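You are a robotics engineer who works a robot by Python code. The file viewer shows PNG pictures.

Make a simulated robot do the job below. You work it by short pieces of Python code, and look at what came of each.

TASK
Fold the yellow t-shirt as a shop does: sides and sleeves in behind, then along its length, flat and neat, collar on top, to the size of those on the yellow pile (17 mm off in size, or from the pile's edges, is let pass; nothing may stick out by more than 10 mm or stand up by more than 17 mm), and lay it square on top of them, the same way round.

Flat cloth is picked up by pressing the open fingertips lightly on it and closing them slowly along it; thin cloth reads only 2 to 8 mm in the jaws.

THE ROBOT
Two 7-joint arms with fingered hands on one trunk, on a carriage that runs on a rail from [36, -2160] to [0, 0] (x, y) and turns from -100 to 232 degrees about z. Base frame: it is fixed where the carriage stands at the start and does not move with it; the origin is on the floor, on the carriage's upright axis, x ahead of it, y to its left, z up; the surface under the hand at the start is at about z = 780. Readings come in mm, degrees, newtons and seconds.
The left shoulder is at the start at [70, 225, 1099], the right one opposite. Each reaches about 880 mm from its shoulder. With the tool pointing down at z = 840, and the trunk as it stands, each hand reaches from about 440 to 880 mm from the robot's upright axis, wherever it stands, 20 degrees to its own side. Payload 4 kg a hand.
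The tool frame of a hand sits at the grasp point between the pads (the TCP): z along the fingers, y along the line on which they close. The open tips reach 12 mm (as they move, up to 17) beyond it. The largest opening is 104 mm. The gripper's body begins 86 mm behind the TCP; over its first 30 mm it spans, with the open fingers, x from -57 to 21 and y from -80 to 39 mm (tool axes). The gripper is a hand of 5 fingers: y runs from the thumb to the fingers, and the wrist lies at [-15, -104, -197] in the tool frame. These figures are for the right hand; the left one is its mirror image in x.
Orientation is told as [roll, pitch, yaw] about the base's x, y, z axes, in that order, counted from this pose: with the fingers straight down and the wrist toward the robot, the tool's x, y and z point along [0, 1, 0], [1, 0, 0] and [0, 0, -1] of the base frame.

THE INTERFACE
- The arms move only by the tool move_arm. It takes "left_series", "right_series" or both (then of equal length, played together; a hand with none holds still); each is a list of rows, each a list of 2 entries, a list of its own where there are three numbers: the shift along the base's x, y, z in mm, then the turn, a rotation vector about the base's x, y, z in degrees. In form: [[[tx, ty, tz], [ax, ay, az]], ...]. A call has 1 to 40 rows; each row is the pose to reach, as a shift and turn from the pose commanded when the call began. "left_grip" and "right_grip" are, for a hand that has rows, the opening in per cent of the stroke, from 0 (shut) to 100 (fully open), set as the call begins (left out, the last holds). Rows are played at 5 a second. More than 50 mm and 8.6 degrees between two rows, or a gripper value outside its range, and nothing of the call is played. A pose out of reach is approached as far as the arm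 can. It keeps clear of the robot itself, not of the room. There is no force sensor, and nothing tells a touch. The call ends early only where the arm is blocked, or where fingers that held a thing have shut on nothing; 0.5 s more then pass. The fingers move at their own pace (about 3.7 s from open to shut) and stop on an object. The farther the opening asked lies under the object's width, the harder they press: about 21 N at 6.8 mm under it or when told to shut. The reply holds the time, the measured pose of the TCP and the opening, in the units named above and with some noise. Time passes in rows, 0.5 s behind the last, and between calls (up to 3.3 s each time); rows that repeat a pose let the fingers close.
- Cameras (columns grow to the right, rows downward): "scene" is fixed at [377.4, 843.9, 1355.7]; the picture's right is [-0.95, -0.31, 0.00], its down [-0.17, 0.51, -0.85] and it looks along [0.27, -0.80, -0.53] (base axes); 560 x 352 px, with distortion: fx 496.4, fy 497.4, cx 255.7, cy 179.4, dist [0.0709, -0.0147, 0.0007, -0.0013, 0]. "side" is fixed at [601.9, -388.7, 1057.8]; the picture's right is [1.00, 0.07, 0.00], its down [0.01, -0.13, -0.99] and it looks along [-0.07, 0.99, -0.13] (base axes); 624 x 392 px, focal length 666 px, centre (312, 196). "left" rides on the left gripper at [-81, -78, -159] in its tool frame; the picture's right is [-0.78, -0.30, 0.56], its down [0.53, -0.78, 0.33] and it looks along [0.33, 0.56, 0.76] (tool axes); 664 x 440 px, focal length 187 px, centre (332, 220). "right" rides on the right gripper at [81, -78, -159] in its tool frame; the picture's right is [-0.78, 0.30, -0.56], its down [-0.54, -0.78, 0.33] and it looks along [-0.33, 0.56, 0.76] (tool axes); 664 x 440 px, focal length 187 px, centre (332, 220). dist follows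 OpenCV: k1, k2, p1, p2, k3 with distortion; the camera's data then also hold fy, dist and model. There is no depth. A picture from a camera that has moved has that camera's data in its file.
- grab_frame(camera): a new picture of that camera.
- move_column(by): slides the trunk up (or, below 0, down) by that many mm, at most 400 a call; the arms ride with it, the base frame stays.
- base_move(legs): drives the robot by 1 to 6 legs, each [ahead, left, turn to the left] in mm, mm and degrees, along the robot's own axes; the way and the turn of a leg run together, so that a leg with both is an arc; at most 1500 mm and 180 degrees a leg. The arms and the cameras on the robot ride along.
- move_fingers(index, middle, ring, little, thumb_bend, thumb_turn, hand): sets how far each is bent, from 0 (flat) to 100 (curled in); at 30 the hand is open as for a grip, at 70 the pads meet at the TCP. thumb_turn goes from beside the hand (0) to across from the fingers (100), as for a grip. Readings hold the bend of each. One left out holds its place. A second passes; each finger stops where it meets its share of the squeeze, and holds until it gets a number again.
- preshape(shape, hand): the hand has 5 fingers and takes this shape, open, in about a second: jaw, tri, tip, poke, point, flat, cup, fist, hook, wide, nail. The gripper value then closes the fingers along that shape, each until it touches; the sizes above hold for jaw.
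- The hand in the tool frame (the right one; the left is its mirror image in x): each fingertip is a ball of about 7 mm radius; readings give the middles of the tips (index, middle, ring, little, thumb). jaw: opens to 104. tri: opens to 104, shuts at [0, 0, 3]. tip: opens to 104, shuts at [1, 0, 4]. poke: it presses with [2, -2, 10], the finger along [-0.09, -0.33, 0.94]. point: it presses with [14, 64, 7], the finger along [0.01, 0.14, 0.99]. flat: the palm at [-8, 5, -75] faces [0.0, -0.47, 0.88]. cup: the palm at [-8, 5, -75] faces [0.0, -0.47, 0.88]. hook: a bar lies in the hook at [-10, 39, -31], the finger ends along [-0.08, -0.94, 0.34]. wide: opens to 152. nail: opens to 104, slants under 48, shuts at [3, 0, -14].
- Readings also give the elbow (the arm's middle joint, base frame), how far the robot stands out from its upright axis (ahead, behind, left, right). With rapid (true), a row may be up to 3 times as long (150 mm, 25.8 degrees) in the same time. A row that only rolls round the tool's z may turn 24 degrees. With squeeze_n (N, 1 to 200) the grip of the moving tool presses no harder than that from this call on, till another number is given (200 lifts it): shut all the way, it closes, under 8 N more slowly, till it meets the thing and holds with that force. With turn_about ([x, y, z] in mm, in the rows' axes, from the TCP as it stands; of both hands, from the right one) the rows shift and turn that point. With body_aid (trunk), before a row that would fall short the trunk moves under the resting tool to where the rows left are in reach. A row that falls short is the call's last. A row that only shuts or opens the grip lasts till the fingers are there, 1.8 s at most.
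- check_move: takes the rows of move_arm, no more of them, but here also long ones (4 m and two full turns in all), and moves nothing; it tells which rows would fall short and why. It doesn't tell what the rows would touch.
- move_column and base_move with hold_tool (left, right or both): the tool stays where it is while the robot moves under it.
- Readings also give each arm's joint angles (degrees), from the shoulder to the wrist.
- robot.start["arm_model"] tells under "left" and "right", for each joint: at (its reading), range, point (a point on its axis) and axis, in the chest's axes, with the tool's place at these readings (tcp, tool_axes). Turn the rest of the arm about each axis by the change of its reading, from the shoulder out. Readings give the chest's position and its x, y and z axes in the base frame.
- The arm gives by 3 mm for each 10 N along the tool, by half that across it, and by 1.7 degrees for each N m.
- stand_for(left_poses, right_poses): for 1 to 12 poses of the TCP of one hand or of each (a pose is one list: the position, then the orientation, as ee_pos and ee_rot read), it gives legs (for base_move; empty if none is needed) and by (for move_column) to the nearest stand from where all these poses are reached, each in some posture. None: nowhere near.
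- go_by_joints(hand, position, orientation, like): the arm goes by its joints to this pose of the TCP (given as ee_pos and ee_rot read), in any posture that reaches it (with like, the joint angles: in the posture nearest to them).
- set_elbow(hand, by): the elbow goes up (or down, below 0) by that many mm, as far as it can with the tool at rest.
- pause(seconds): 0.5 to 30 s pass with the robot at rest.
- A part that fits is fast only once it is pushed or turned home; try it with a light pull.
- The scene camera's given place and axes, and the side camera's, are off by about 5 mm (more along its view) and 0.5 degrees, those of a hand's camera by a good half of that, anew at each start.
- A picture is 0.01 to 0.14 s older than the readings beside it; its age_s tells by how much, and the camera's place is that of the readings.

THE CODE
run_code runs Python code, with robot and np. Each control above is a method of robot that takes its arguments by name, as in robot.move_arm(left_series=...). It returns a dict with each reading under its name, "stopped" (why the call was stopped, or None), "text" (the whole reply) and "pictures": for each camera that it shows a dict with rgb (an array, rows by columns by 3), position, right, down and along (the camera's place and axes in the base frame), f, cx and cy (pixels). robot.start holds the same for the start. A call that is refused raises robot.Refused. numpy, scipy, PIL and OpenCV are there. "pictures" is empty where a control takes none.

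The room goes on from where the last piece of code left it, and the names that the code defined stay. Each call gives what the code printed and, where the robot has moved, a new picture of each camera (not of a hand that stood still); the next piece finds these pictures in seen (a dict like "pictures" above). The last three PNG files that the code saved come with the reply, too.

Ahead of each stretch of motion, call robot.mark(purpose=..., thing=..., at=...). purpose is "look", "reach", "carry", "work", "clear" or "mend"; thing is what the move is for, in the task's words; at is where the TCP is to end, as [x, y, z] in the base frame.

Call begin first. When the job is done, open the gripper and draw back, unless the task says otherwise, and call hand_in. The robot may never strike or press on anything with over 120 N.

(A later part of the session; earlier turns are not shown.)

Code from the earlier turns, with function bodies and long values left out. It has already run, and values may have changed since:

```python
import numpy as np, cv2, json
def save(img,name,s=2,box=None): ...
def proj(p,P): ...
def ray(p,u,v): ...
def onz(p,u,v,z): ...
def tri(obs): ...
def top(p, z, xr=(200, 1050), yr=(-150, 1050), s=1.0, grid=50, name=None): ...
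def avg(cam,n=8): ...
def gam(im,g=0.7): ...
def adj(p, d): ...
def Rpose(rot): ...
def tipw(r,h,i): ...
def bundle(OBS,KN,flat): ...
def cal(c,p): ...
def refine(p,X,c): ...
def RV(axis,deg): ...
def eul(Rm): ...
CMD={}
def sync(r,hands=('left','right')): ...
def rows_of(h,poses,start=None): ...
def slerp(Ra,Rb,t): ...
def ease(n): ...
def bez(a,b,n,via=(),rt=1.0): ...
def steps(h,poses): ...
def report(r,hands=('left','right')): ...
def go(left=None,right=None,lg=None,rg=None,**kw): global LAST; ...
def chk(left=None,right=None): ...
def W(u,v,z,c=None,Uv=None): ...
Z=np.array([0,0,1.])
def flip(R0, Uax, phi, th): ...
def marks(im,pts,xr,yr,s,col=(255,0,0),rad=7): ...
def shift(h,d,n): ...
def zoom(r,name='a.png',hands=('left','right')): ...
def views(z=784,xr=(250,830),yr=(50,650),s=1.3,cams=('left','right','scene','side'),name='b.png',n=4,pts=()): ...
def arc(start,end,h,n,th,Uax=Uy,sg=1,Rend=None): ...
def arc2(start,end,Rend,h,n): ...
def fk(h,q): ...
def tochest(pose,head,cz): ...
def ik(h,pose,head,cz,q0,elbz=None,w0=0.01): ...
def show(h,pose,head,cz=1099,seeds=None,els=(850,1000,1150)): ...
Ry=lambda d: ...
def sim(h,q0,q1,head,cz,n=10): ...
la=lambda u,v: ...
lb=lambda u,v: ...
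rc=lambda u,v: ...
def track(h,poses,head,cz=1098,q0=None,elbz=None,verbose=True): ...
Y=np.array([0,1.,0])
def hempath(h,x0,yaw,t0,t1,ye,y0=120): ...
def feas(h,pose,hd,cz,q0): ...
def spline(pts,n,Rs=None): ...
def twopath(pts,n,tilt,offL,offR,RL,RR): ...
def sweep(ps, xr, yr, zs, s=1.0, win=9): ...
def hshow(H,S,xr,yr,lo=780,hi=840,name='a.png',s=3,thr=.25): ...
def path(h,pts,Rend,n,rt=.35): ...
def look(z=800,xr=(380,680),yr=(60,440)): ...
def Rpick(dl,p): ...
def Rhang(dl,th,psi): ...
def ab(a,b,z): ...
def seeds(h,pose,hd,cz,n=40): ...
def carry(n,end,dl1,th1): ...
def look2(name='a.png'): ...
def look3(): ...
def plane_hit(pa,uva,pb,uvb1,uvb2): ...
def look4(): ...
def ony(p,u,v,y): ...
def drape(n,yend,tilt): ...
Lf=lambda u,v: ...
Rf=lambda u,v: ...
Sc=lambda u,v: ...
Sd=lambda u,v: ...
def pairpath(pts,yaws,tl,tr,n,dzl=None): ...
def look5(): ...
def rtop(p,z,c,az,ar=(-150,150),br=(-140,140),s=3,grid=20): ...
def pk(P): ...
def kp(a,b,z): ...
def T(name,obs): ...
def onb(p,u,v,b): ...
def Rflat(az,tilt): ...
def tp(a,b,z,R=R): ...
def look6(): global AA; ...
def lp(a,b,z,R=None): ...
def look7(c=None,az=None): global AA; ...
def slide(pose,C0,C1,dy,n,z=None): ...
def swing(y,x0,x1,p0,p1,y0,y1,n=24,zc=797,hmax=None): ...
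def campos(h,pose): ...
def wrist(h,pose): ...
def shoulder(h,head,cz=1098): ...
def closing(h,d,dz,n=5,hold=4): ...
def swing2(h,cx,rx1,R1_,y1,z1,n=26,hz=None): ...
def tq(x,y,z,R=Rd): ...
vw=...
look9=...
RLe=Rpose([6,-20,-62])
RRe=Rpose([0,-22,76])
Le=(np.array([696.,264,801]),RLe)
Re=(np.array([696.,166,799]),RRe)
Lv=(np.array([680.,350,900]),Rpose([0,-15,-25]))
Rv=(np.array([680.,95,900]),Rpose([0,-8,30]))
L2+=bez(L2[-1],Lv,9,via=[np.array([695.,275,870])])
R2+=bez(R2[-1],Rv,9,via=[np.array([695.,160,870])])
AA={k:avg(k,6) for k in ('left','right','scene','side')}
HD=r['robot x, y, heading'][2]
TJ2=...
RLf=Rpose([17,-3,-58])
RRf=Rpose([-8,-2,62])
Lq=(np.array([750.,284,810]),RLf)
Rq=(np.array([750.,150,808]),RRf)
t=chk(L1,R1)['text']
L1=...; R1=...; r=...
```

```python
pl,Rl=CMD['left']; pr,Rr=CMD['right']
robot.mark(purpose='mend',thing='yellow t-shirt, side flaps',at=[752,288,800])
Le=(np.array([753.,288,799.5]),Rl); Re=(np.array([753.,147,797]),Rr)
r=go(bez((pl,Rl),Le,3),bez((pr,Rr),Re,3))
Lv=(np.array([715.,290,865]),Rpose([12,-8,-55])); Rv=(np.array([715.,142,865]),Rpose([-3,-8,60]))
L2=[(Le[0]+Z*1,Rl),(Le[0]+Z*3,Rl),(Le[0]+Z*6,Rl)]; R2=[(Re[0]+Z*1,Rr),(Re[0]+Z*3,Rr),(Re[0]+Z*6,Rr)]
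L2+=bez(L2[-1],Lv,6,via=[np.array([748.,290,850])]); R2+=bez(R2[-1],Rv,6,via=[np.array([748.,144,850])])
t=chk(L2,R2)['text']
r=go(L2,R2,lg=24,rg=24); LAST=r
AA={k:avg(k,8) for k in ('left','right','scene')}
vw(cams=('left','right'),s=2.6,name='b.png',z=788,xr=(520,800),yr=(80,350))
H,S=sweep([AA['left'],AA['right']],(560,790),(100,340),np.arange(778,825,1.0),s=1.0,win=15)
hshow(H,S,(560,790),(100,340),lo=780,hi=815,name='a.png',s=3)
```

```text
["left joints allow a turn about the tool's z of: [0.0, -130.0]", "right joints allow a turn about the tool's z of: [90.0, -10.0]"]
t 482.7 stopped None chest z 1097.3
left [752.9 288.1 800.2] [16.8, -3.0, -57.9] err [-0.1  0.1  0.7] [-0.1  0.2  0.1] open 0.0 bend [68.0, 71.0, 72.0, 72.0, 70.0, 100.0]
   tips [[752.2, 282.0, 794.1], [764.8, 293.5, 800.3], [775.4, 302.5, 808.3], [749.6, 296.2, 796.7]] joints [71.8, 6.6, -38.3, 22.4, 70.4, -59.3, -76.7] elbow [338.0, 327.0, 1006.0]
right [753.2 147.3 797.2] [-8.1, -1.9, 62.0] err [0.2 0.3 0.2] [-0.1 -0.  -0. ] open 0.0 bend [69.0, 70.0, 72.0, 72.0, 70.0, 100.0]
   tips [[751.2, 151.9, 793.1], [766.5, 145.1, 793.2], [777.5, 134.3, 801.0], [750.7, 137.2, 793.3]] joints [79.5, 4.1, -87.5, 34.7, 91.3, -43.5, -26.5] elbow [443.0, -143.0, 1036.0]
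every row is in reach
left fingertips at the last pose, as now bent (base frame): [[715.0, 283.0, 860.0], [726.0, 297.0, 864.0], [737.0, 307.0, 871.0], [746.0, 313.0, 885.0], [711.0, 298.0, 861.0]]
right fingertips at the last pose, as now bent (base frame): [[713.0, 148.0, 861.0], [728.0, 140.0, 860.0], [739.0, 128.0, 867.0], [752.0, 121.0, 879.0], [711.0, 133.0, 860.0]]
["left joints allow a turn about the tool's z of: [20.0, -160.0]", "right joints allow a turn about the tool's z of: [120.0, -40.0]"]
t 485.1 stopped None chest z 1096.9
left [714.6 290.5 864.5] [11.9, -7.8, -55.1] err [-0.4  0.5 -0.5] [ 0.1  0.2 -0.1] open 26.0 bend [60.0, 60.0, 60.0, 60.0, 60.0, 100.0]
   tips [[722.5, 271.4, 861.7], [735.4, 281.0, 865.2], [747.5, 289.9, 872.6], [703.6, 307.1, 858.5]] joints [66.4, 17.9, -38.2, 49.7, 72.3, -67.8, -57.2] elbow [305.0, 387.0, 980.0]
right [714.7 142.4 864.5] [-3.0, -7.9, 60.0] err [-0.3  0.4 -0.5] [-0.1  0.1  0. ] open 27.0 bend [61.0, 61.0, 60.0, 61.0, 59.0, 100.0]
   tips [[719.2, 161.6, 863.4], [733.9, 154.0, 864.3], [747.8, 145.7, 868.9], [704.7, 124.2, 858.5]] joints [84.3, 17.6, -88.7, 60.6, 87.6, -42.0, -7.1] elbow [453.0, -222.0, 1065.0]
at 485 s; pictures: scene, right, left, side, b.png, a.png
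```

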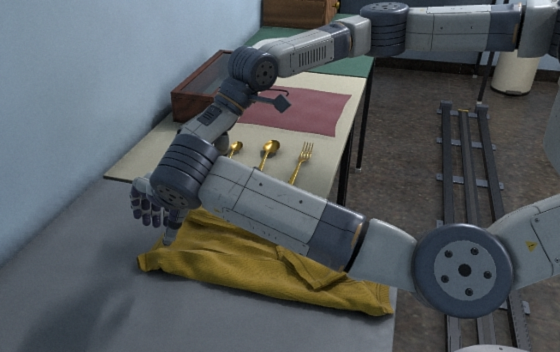

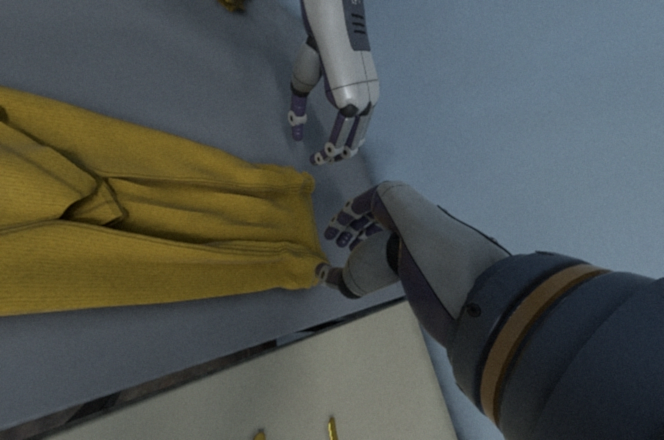

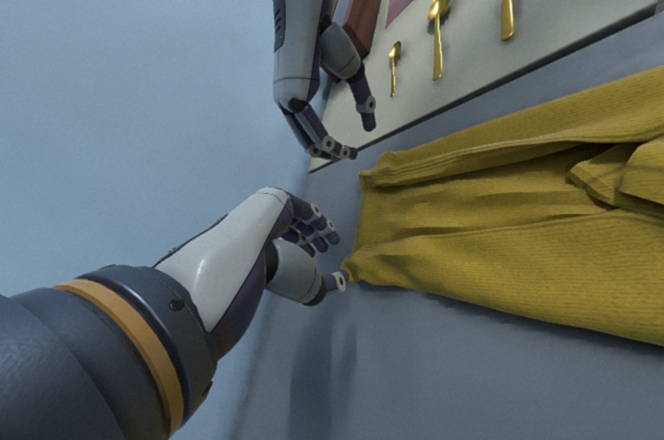

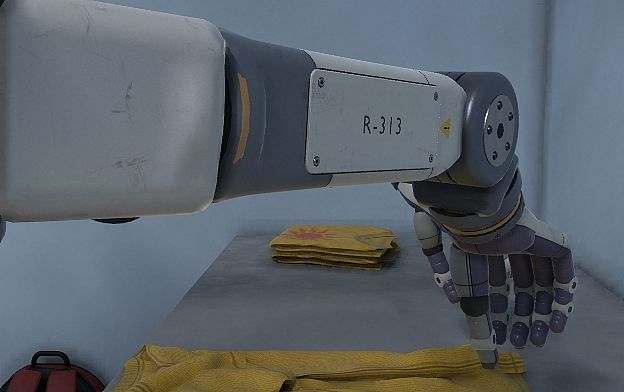

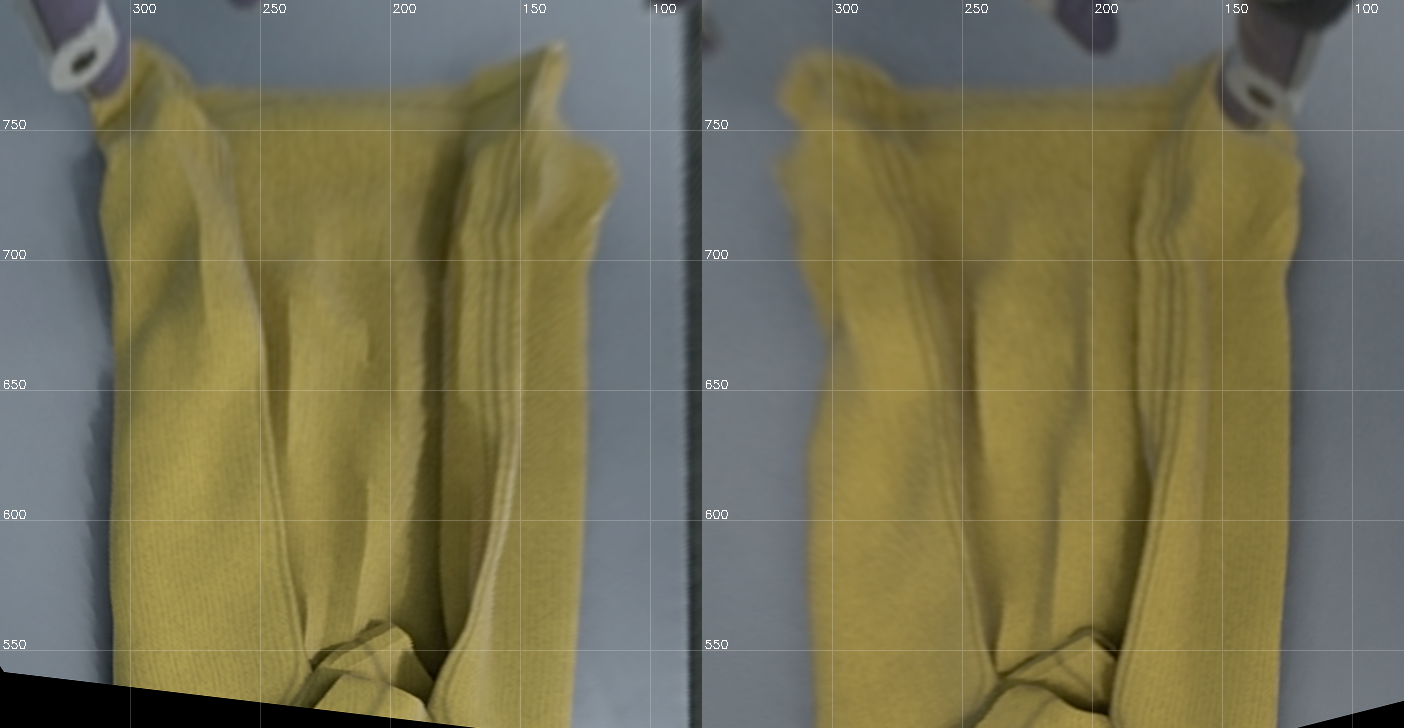

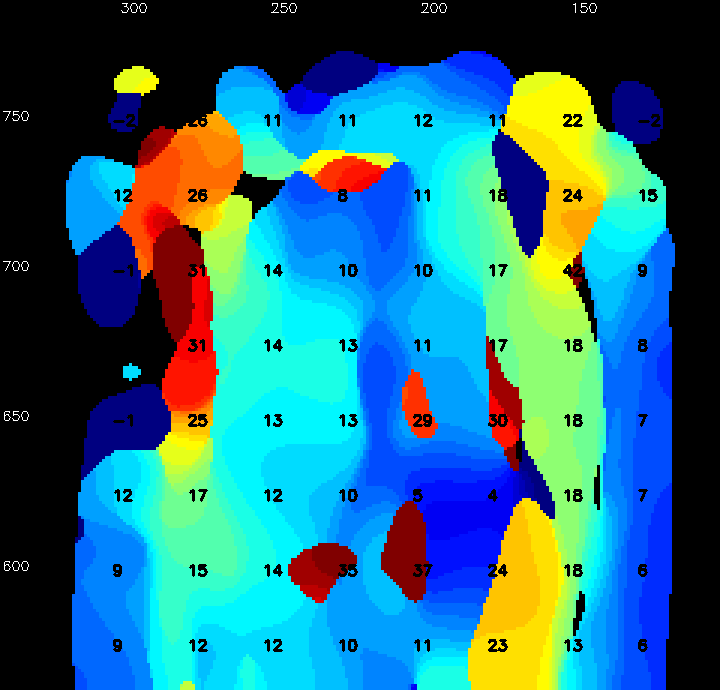

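```python
RLf=Rpose([12,-1,-66]); RRf=Rpose([-2,0,74])
Lq=(np.array([712.,277,812]),RLf); Rq=(np.array([712.,168,810]),RRf)
L1=bez(CMD['left'],Lq,6); R1=bez(CMD['right'],Rq,6)
L1+=[(np.array([712.,277,z]),RLf) for z in (804,800.5,799.5)]; R1+=[(np.array([712.,168,z]),RRf) for z in (802,798,797)]
t=chk(L1,R1)['text']
def knuck(h,pose):
    sx=1 if h=='right' else -1
    pts=np.array([[sx*x,y,z] for x in (21,-20,-57) for y,z in ((42,-40),(48,-70),(39,-90),(20,-120))])
    return pose[0]+pts@pose[1].T
from scipy.spatial.distance import cdist
print(cdist(knuck('left',L1[-1]),knuck('right',R1[-1])).min(), knuck('left',L1[-1])[:,1].min(),knuck('right',R1[-1])[:,1].max())
```

```text
every row is in reach
left fingertips at the last pose, as now bent (base frame): [[715.0, 257.0, 795.0], [730.0, 264.0, 798.0], [744.0, 270.0, 805.0], [757.0, 274.0, 820.0], [704.0, 297.0, 796.0]]
right fingertips at the last pose, as now bent (base frame): [[712.0, 188.0, 793.0], [728.0, 184.0, 793.0], [743.0, 180.0, 798.0], [759.0, 178.0, 811.0], [706.0, 148.0, 794.0]]
4.172660240731456 219.90415687219883 220.59879209910227
at 485 s; pictures: scene, side
```

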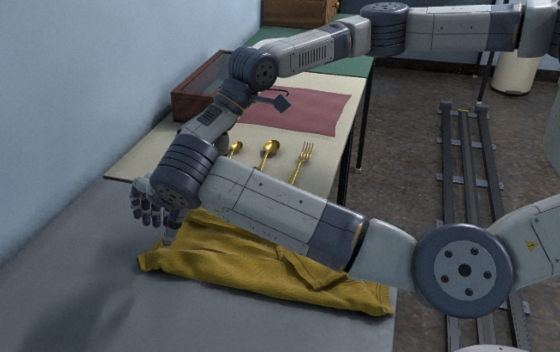

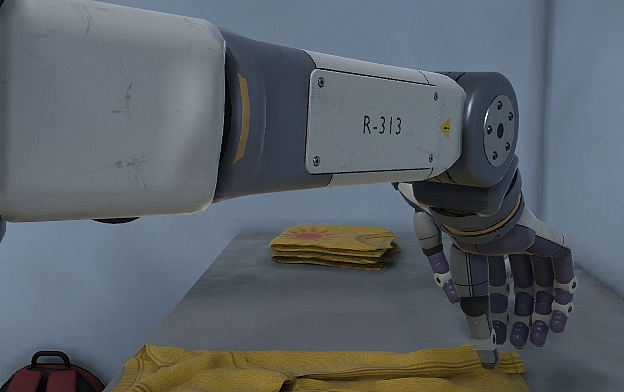

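```python
r=go(None,R1,rg=27)
A_pre={k:avg(k,2) for k in ('left','right')}
pr,Rr=CMD['right']
Rup=(np.array([712.,125,850]),Rpose([-2,-12,74]))
R2=[(pr,Rr)]*7+bez((pr,Rr),Rup,7,via=[np.array([712.,162,840])])
r=go(None,R2,rg=0); LAST=r
AA={k:avg(k,4) for k in ('left','right','scene')}
save(np.concatenate([gam(A_pre['left']['rgb'])[80:300,280:520],gam(A_pre['right']['rgb'])[130:350,180:420]],1),'b.png',s=3)
save(np.concatenate([gam(AA['left']['rgb'])[80:300,280:520],gam(AA['right']['rgb'])[130:350,180:420]],1),'c.png',s=3)
```

```text
["right joints allow a turn about the tool's z of: [100.0, 0.0]"]
t 487.5 stopped None chest z 1097.0
right [712.  168.2 796.5] [-2.2, -0.2, 73.9] err [ 0.   0.2 -0.5] [ 0.1 -0.2 -0.1] open 29.4 bend [59.0, 59.0, 59.0, 59.0, 59.0, 100.0]
   tips [[711.7, 189.7, 791.8], [728.1, 185.4, 792.4], [743.4, 181.5, 797.9], [706.5, 147.5, 793.3]] joints [78.2, 2.0, -81.7, 32.1, 99.0, -52.8, -41.5] elbow [439.0, -131.0, 1030.0]
["right joints allow a turn about the tool's z of: [20.0, -30.0]"]
t 492.6 stopped None chest z 1097.1
right [712.3 124.9 850.4] [-2.2, -12.1, 74.2] err [ 0.3 -0.1  0.4] [ 0.  -0.2  0.2] open 0.0 bend [70.0, 71.0, 72.0, 72.0, 70.0, 100.0]
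   tips [[705.8, 129.4, 846.6], [724.1, 124.5, 846.4], [738.4, 117.2, 850.6], [711.5, 118.1, 844.5]] joints [77.4, 19.4, -78.1, 55.5, 102.4, -46.4, -39.1] elbow [447.0, -234.0, 1030.0]
at 493 s; pictures: scene, right, side, b.png, c.png
```

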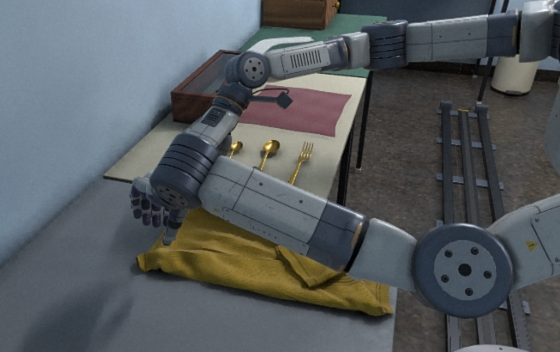

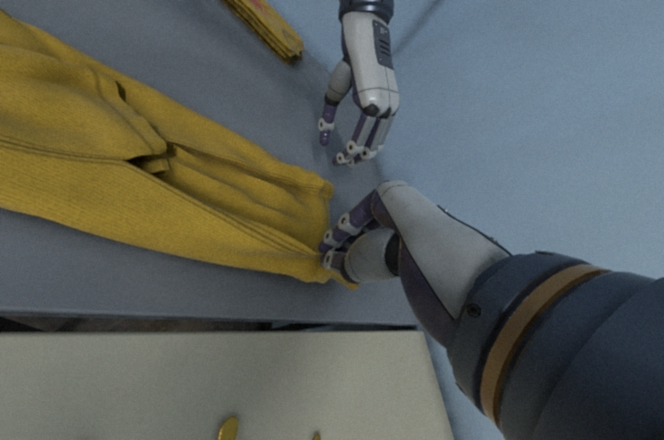

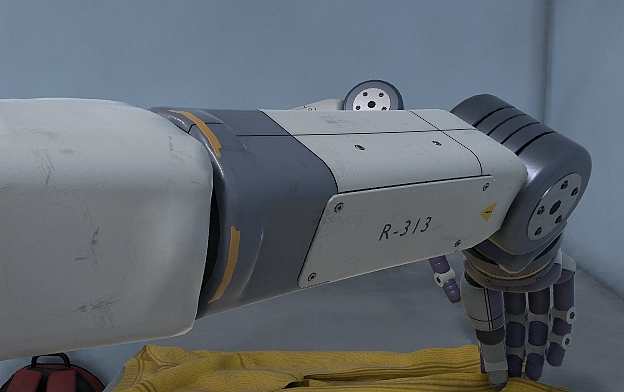

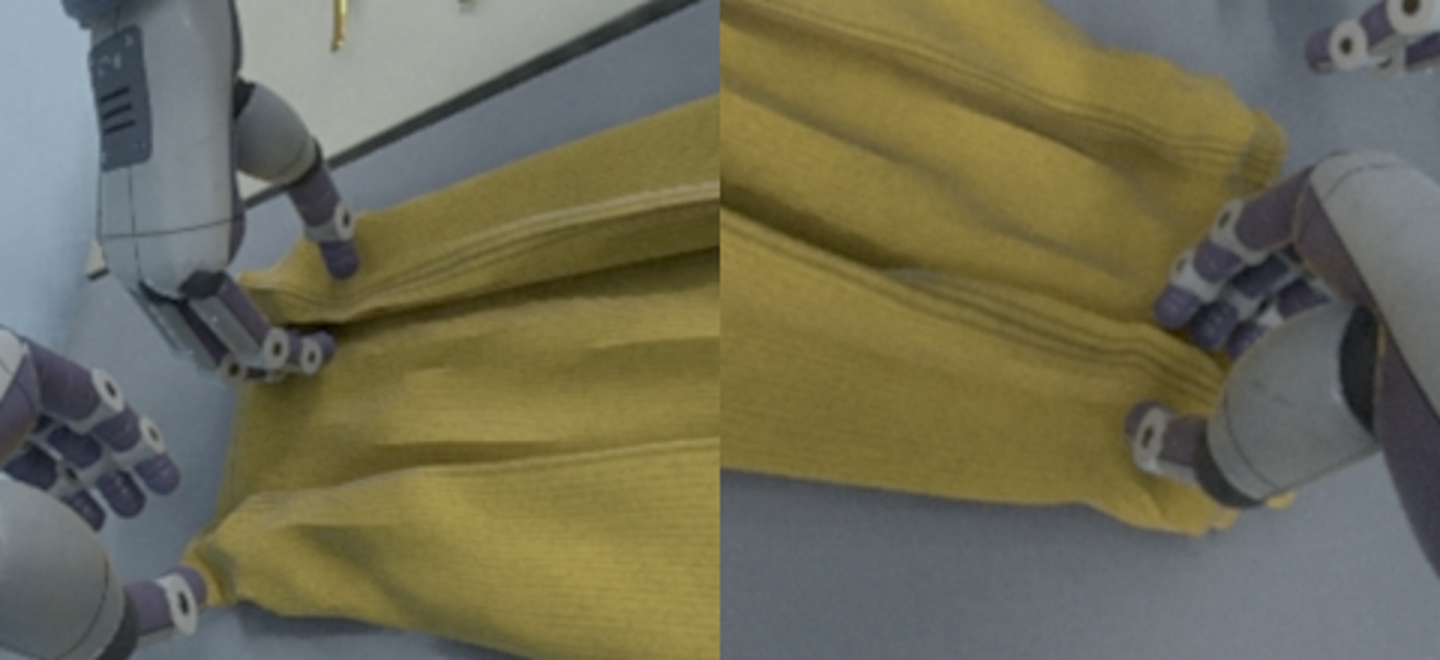

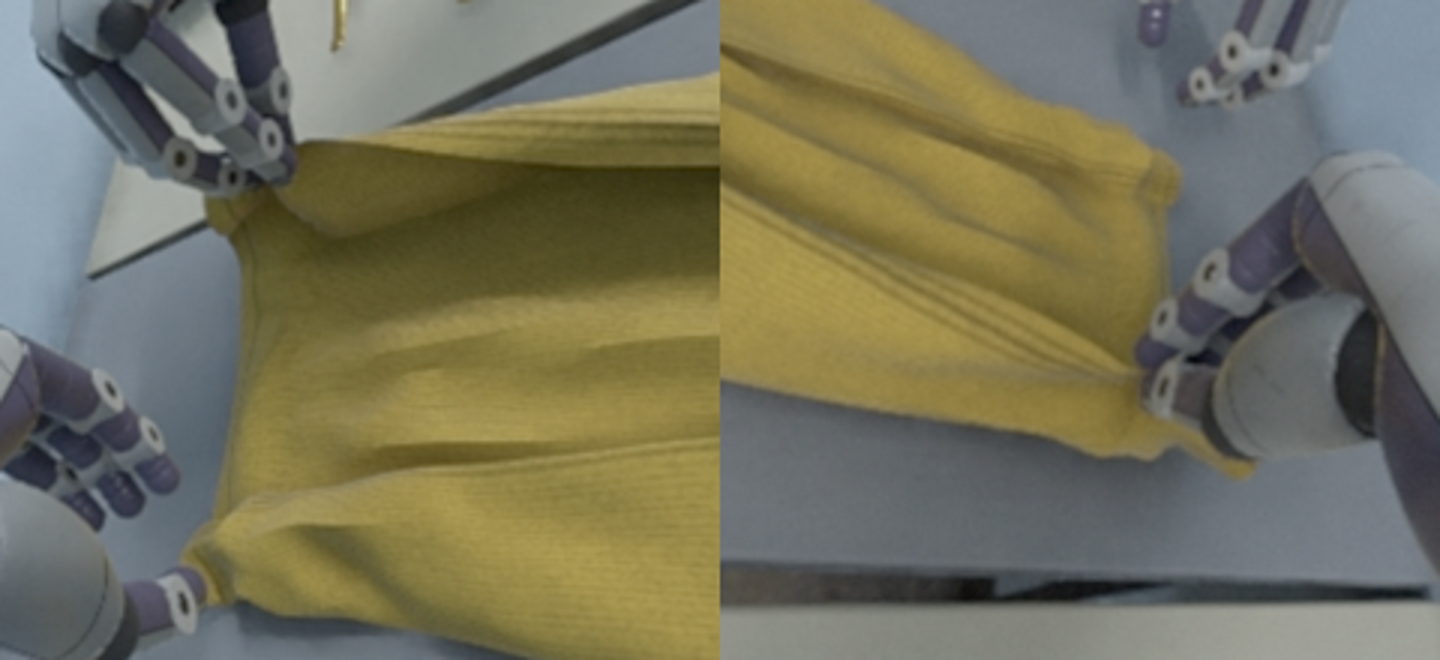

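```python
r=go(L1,None,lg=27)
pl,Rl=CMD['left']
Lup=(np.array([712.,318,850]),Rpose([12,-12,-64]))
L2=[(pl,Rl)]*7+bez((pl,Rl),Lup,7,via=[np.array([712.,283,840])])
r=go(L2,None,lg=0); LAST=r
AA={k:avg(k,4) for k in ('left','right','scene')}
save(np.concatenate([gam(AA['left']['rgb'])[80:340,260:540],gam(AA['right']['rgb'])[80:340,140:420]],1),'c.png',s=2.6)
```

```text
["left joints allow a turn about the tool's z of: [10.0, -160.0]"]
t 495.2 stopped None chest z 1097.1
left [711.7 277.3 799.7] [12.1, -1.0, -66.0] err [-0.3  0.3  0.2] [ 0.  -0.1  0. ] open 27.8 bend [60.0, 59.0, 59.0, 60.0, 59.0, 100.0]
   tips [[716.0, 255.6, 794.4], [731.4, 262.4, 798.4], [744.3, 269.3, 806.5], [703.6, 297.4, 796.5]] joints [68.1, 11.4, -40.5, 34.6, 73.1, -69.8, -74.7] elbow [323.0, 351.0, 986.0]
["left joints allow a turn about the tool's z of: [10.0, -170.0]"]
t 500.1 stopped None chest z 1097.1
left [711.6 318.4 850.2] [12.2, -11.9, -64.1] err [-0.4  0.4  0.2] [ 0.2 -0.1 -0.1] open 0.0 bend [67.0, 71.0, 72.0, 72.0, 70.0, 100.0]
   tips [[710.1, 309.2, 845.8], [725.1, 322.2, 848.7], [735.8, 331.0, 854.9], [708.8, 325.3, 844.7]] joints [67.9, 16.9, -32.5, 37.0, 80.1, -72.4, -77.9] elbow [310.0, 384.0, 989.0]
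at 500 s; pictures: scene, left, side, c.png
```

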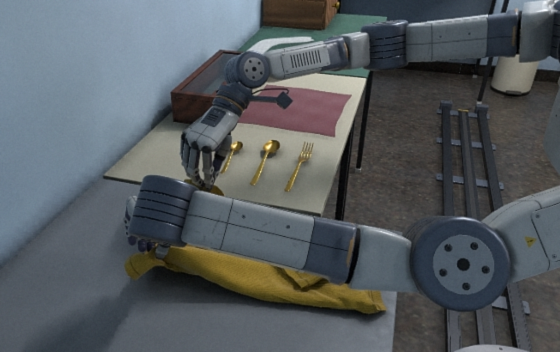

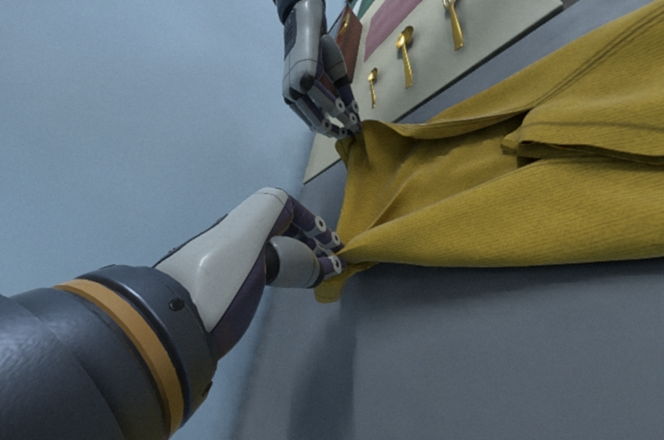

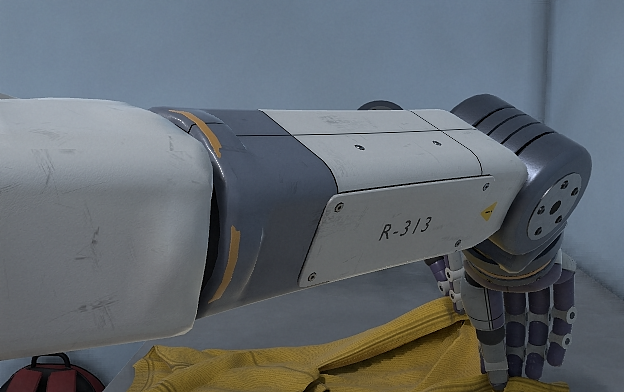

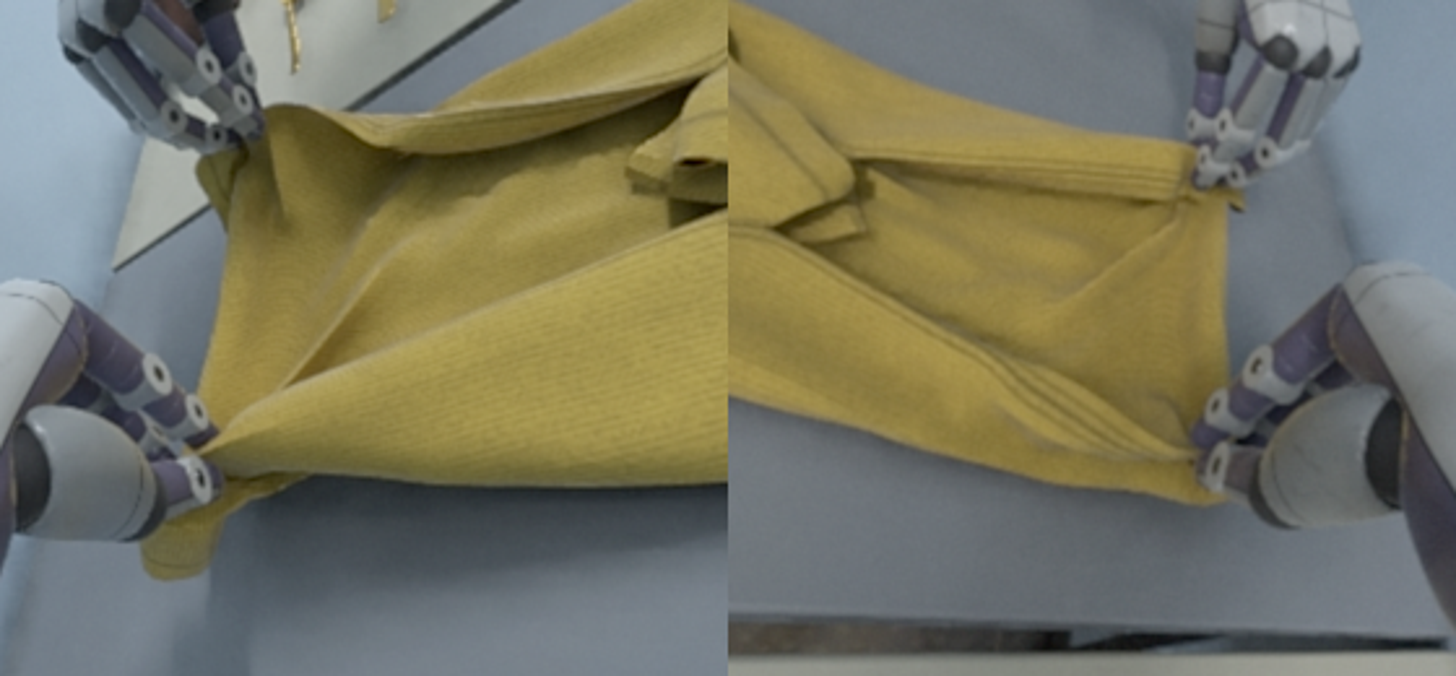

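```python
Ld=(np.array([714.,277,797.5]),Rpose([12,-3,-66]))
Ro=(np.array([712.,84,806]),Rpose([-2,-30,80]))
L1=bez(CMD['left'],Ld,8,via=[np.array([714.,283,825])]); L1+=[Ld]*3
R1=[CMD['right']]*2+bez(CMD['right'],Ro,9,via=[np.array([712.,95,838])])
t=chk(L1,R1)['text']
if 'every row is in reach' in t:
    r=go(L1,R1); LAST=r
    AA={k:avg(k,4) for k in ('left','right','scene')}
    save(np.concatenate([gam(AA['left']['rgb'])[60:320,270:550],gam(AA['right']['rgb'])[80:340,140:420]],1),'c.png',s=2.6)
    vw(cams=('left','right'),s=2,name='b.png',z=788,xr=(480,800),yr=(40,350))
```

```text
every row is in reach
left fingertips at the last pose, as now bent (base frame): [[711.0, 268.0, 791.0], [727.0, 281.0, 795.0], [738.0, 288.0, 802.0], [750.0, 293.0, 818.0], [711.0, 285.0, 793.0]]
right fingertips at the last pose, as now bent (base frame): [[706.0, 89.0, 803.0], [724.0, 86.0, 803.0], [739.0, 80.0, 806.0], [753.0, 72.0, 819.0], [712.0, 79.0, 799.0]]
["left joints allow a turn about the tool's z of: [10.0, -160.0]", "right joints allow a turn about the tool's z of: [20.0, -30.0]"]
t 502.7 stopped None chest z 1097.1
left [714.4 277.4 799.4] [12.3, -2.9, -65.8] err [0.4 0.4 1.9] [ 0.2 -0.2  0.2] open 0.0 bend [67.0, 71.0, 72.0, 72.0, 70.0, 100.0]
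   tips [[711.8, 268.9, 793.5], [727.9, 281.1, 797.5], [739.3, 288.6, 804.2], [711.4, 285.1, 795.1]] joints [67.6, 11.0, -38.1, 33.6, 73.2, -69.3, -76.4] elbow [323.0, 350.0, 984.0]
right [711.   84.2 805.8] [-1.8, -30.0, 79.7] err [-1.   0.2 -0.2] [ 0.   0.2 -0.2] open 0.0 bend [70.0, 71.0, 72.0, 72.0, 70.0, 100.0]
   tips [[704.3, 89.1, 803.0], [723.0, 86.0, 802.8], [737.7, 79.1, 805.7], [711.2, 79.4, 798.1]] joints [60.4, 24.1, -59.1, 53.8, 118.7, -46.9, -72.4] elbow [414.0, -271.0, 949.0]
at 503 s; pictures: scene, right, left, side, c.png, b.png
```

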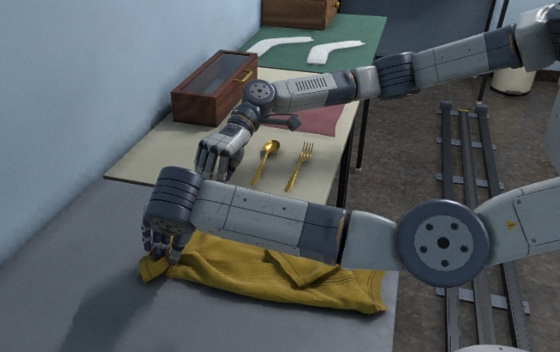

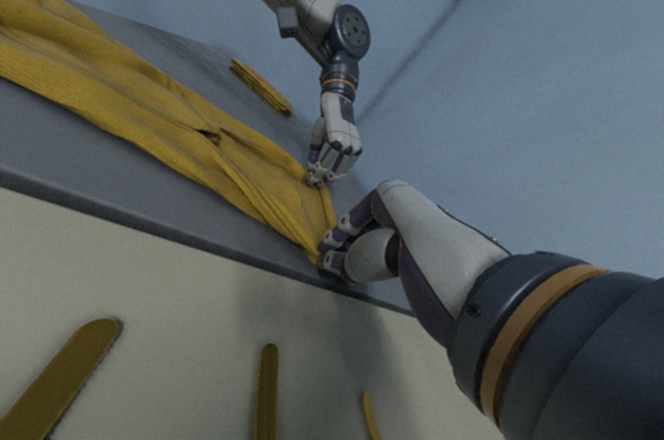

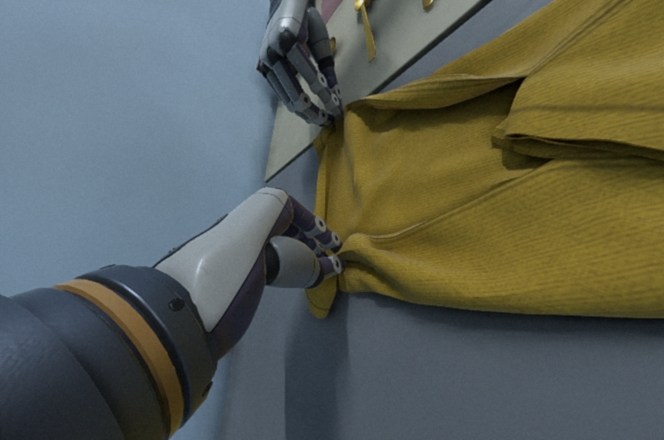

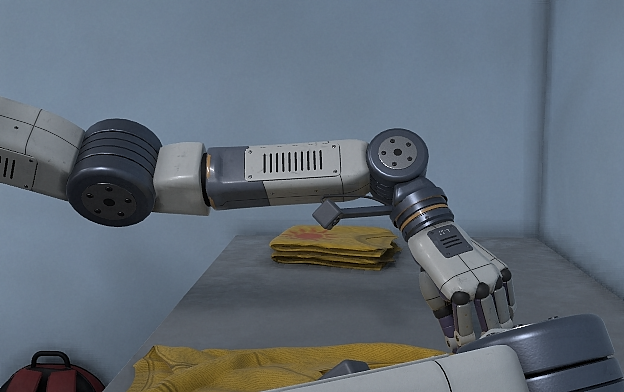

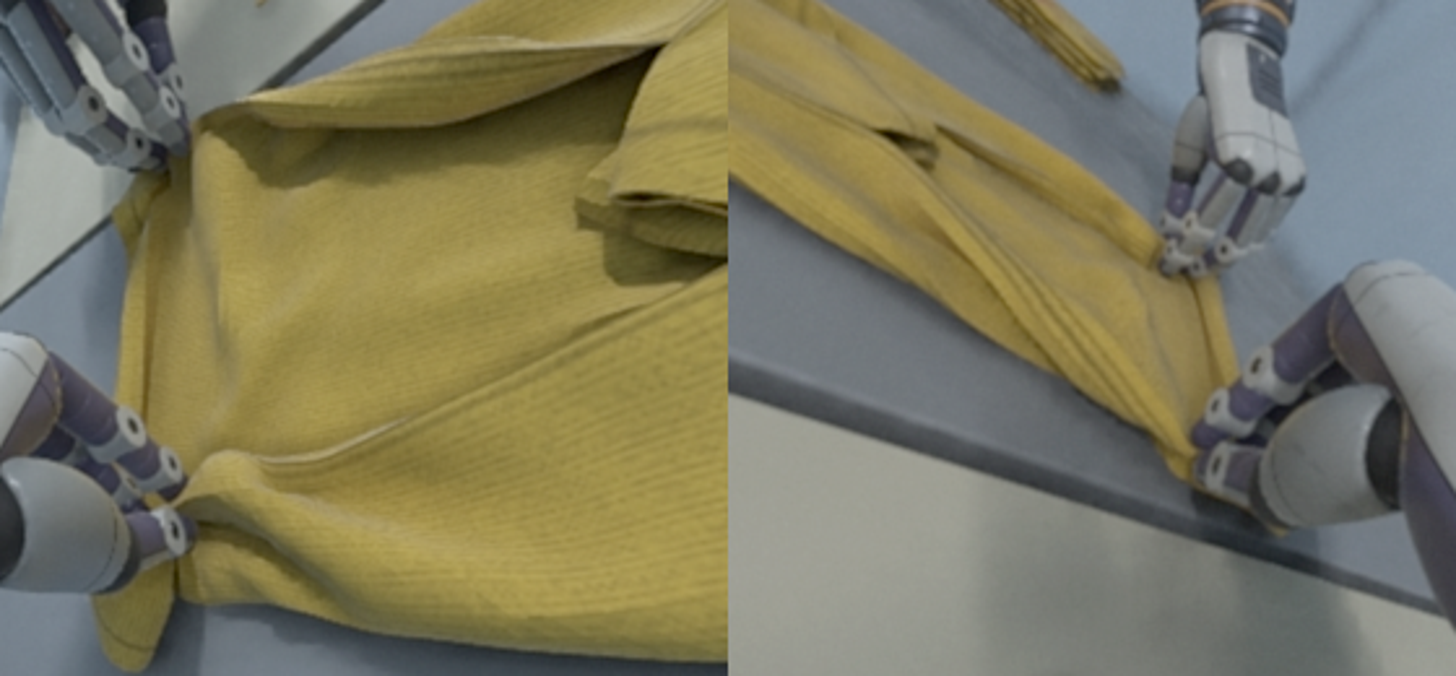

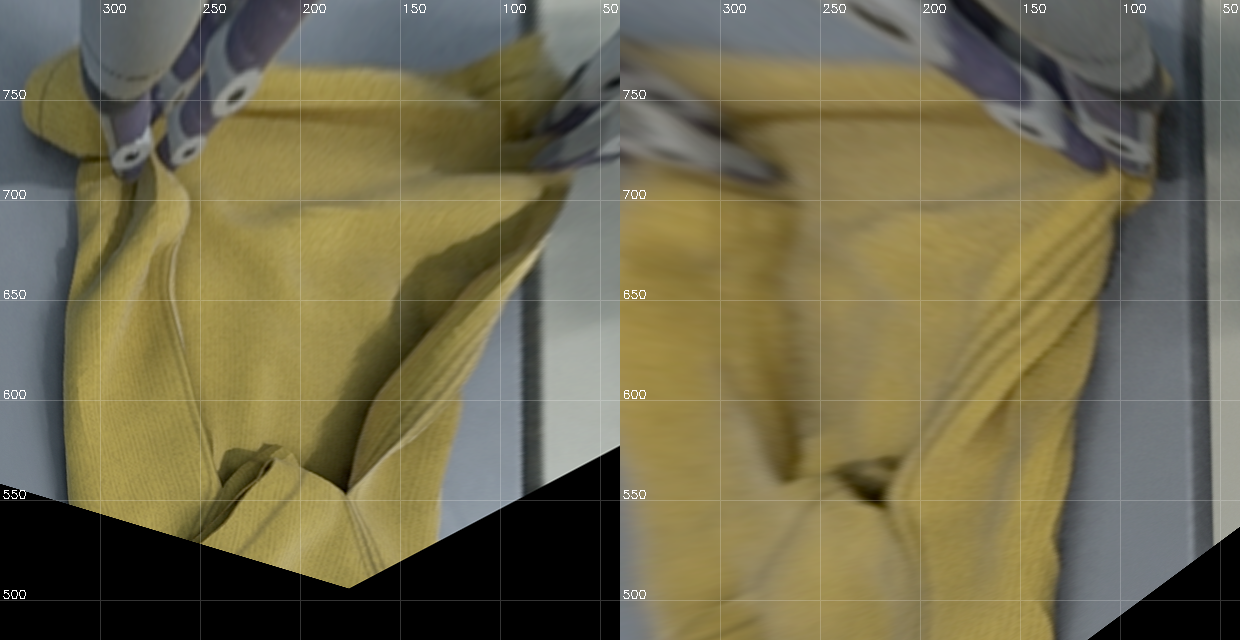

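```python
look9()
vw(786,(310,820),(20,430),1.7,('left','right'),'b.png')
im=np.concatenate([gam(AA['left']['rgb']),gam(AA['right']['rgb'])],0)
save(im,'a.png',s=1.6)
```

```text
at 503 s; pictures: c.png, b.png, a.png
```

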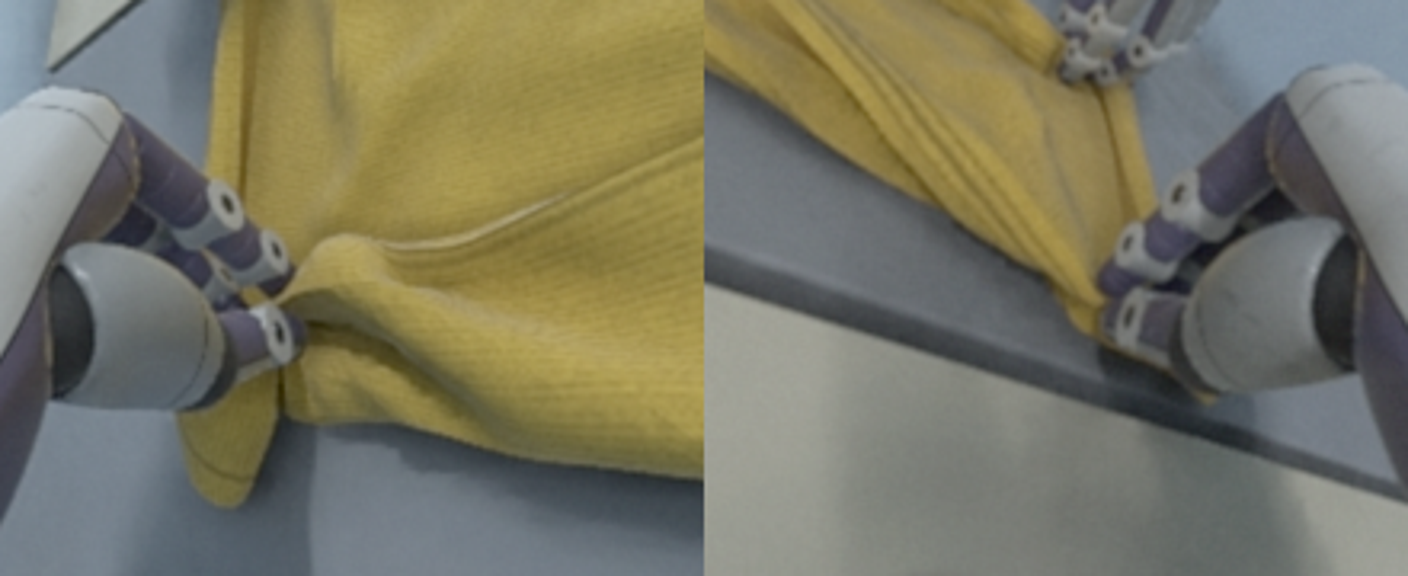

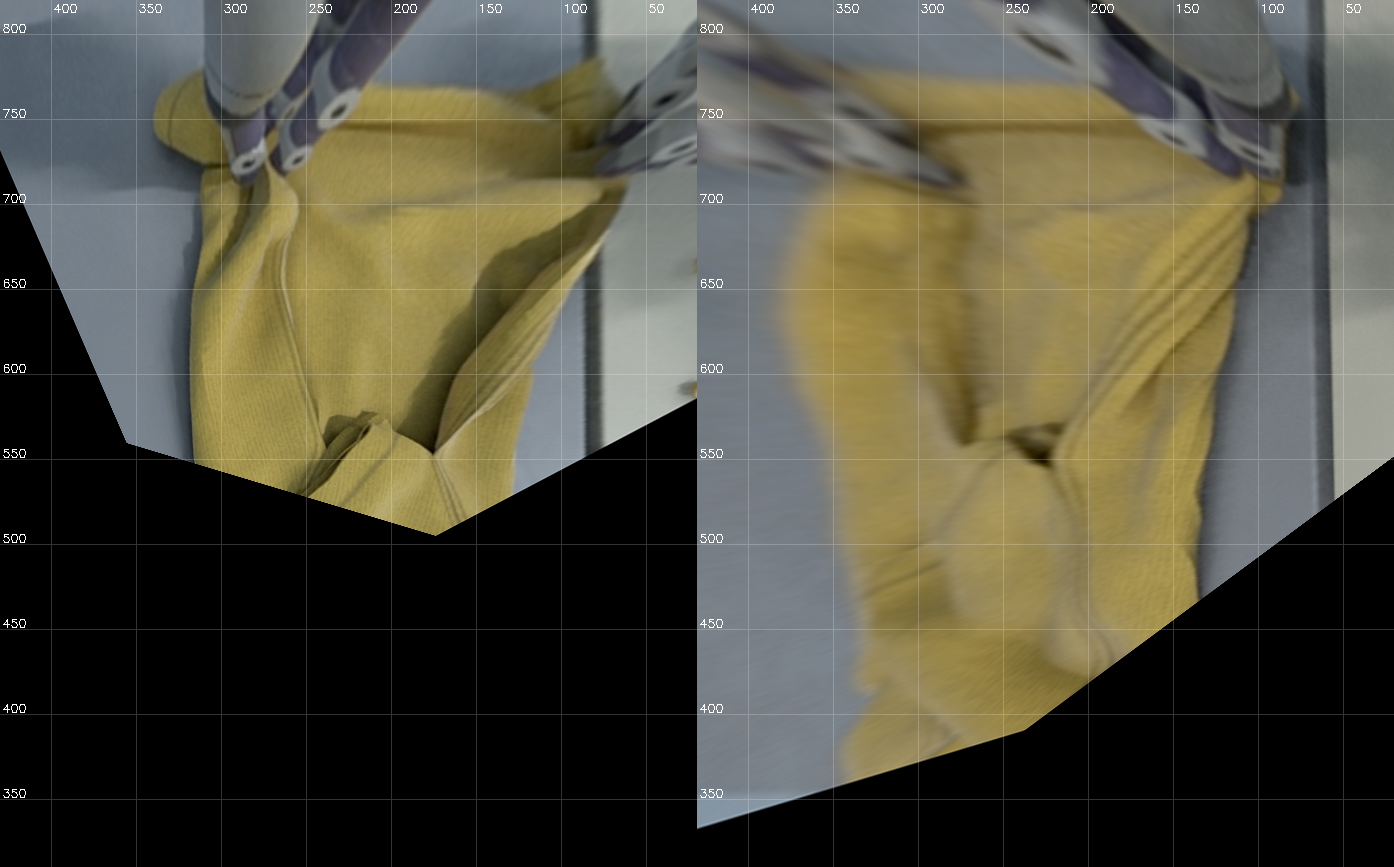

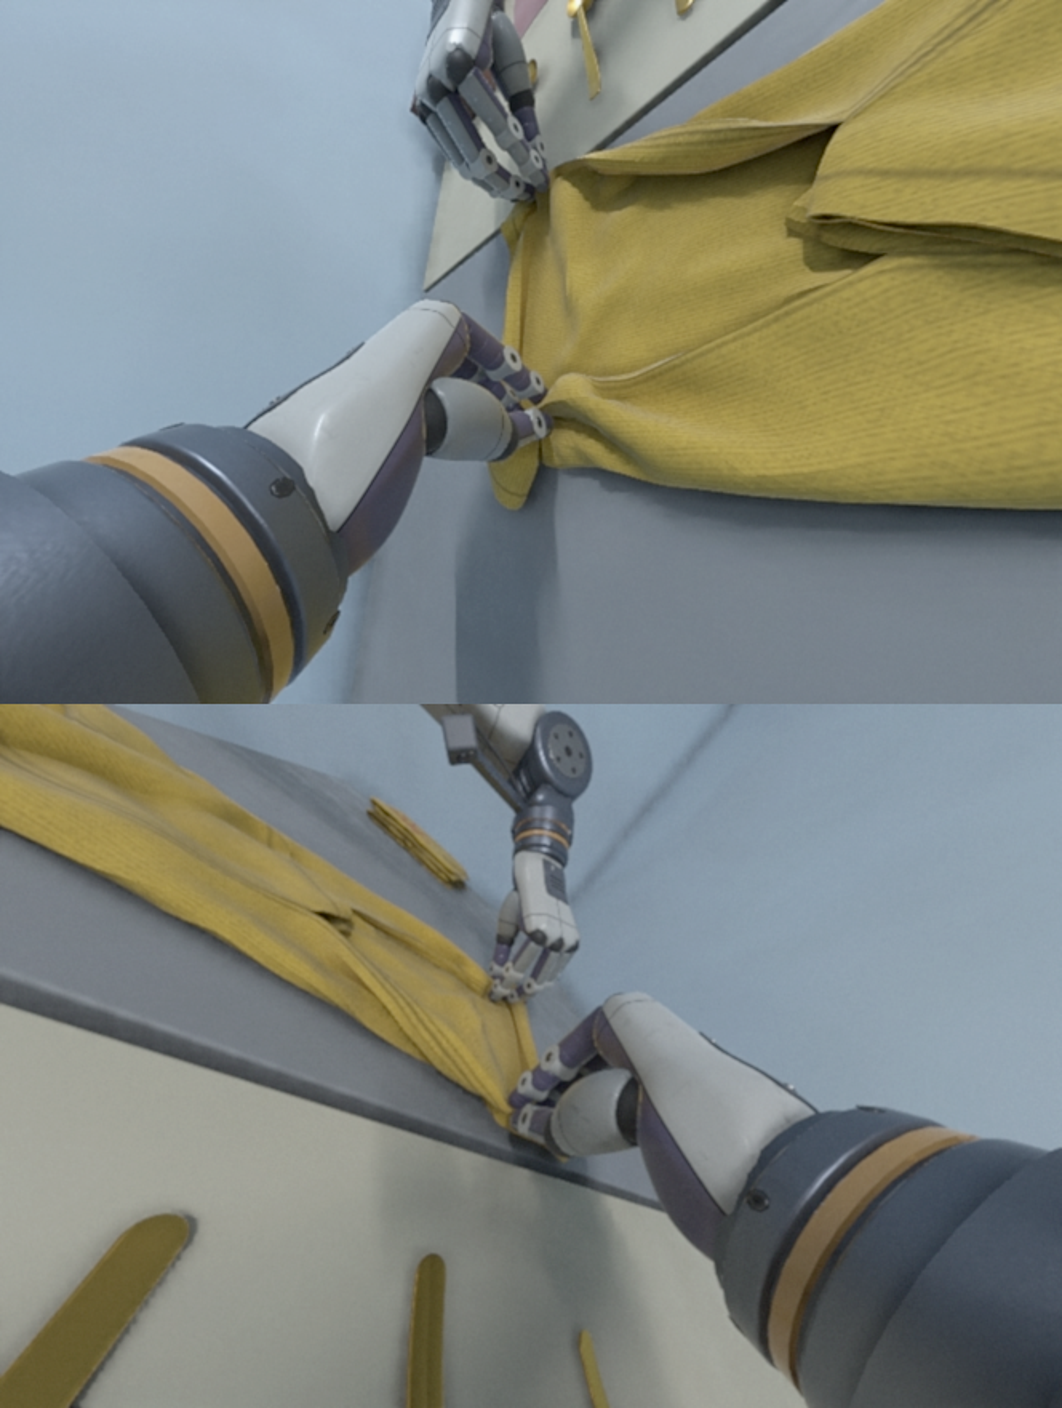

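```python
p0,R0=CMD['right']
cy,cz=141,785
th0=np.arctan2(p0[2]-cz,cy-p0[1]); r0=np.hypot(p0[2]-cz,cy-p0[1])
R1=Rpose([-4,-14,78])
seq=[]
n=7
for i in range(1,n+1):
    s=i/n; th=th0+(np.radians(105)-th0)*s; rr=r0+(66-r0)*s
    seq.append((np.array([712+4*s,cy-rr*np.cos(th),cz+rr*np.sin(th)]),slerp(R0,R1,s)))
KL=knuck('left',CMD['left'])
for q in seq:
    K=knuck('right',q); print(q[0].round(),np.linalg.norm(K[:,None]-KL[None],axis=2).min().round(),K[:,1].max().round(),KL[:,1].min().round(),np.linalg.norm(campos('right',q)-campos('left',CMD['left'])).round())
r=chk(None,seq)
if 'every row is in reach' in r['text']:
    robot.mark(purpose='mend',thing='right side flap of the yellow t-shirt',at=seq[-1][0].round().tolist())
    r=go(None,seq)
    look9()
    vw(786,(310,820),(20,430),1.7,('left','right'),'b.png')
    im=np.concatenate([gam(AA['left']['rgb']),gam(AA['right']['rgb'])],0)
    save(im,'a.png',s=1.6)
```

```text
[713.  89. 818.] 111.0 112.0 222.0 345.0
[713.  97. 829.] 102.0 122.0 222.0 332.0
[714. 106. 838.] 92.0 134.0 222.0 318.0
[714. 118. 844.] 81.0 147.0 222.0 302.0
[715. 131. 849.] 69.0 162.0 222.0 285.0
[715. 144. 850.] 54.0 178.0 222.0 267.0
[716. 158. 849.] 39.0 194.0 222.0 248.0
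every row is in reach
right fingertips at the last pose, as now bent (base frame): [[710.0, 163.0, 845.0], [728.0, 159.0, 845.0], [742.0, 153.0, 850.0], [757.0, 148.0, 864.0], [716.0, 152.0, 843.0]]
["right joints allow a turn about the tool's z of: [20.0, -20.0]"]
t 504.6 stopped None chest z 1096.8
right [715.3 158.8 849.1] [-4.1, -14.2, 78.0] err [-0.7  0.7  0.3] [ 0.2 -0.1 -0. ] open 0.0 bend [70.0, 71.0, 72.0, 72.0, 70.0, 100.0]
   tips [[708.7, 163.0, 845.1], [727.7, 158.7, 845.6], [741.8, 152.6, 850.1], [715.5, 151.0, 844.5]] joints [76.4, 13.9, -75.6, 49.1, 103.9, -46.3, -46.4] elbow [446.0, -202.0, 1023.0]
at 505 s; pictures: scene, right, side, c.png, b.png, a.png
```

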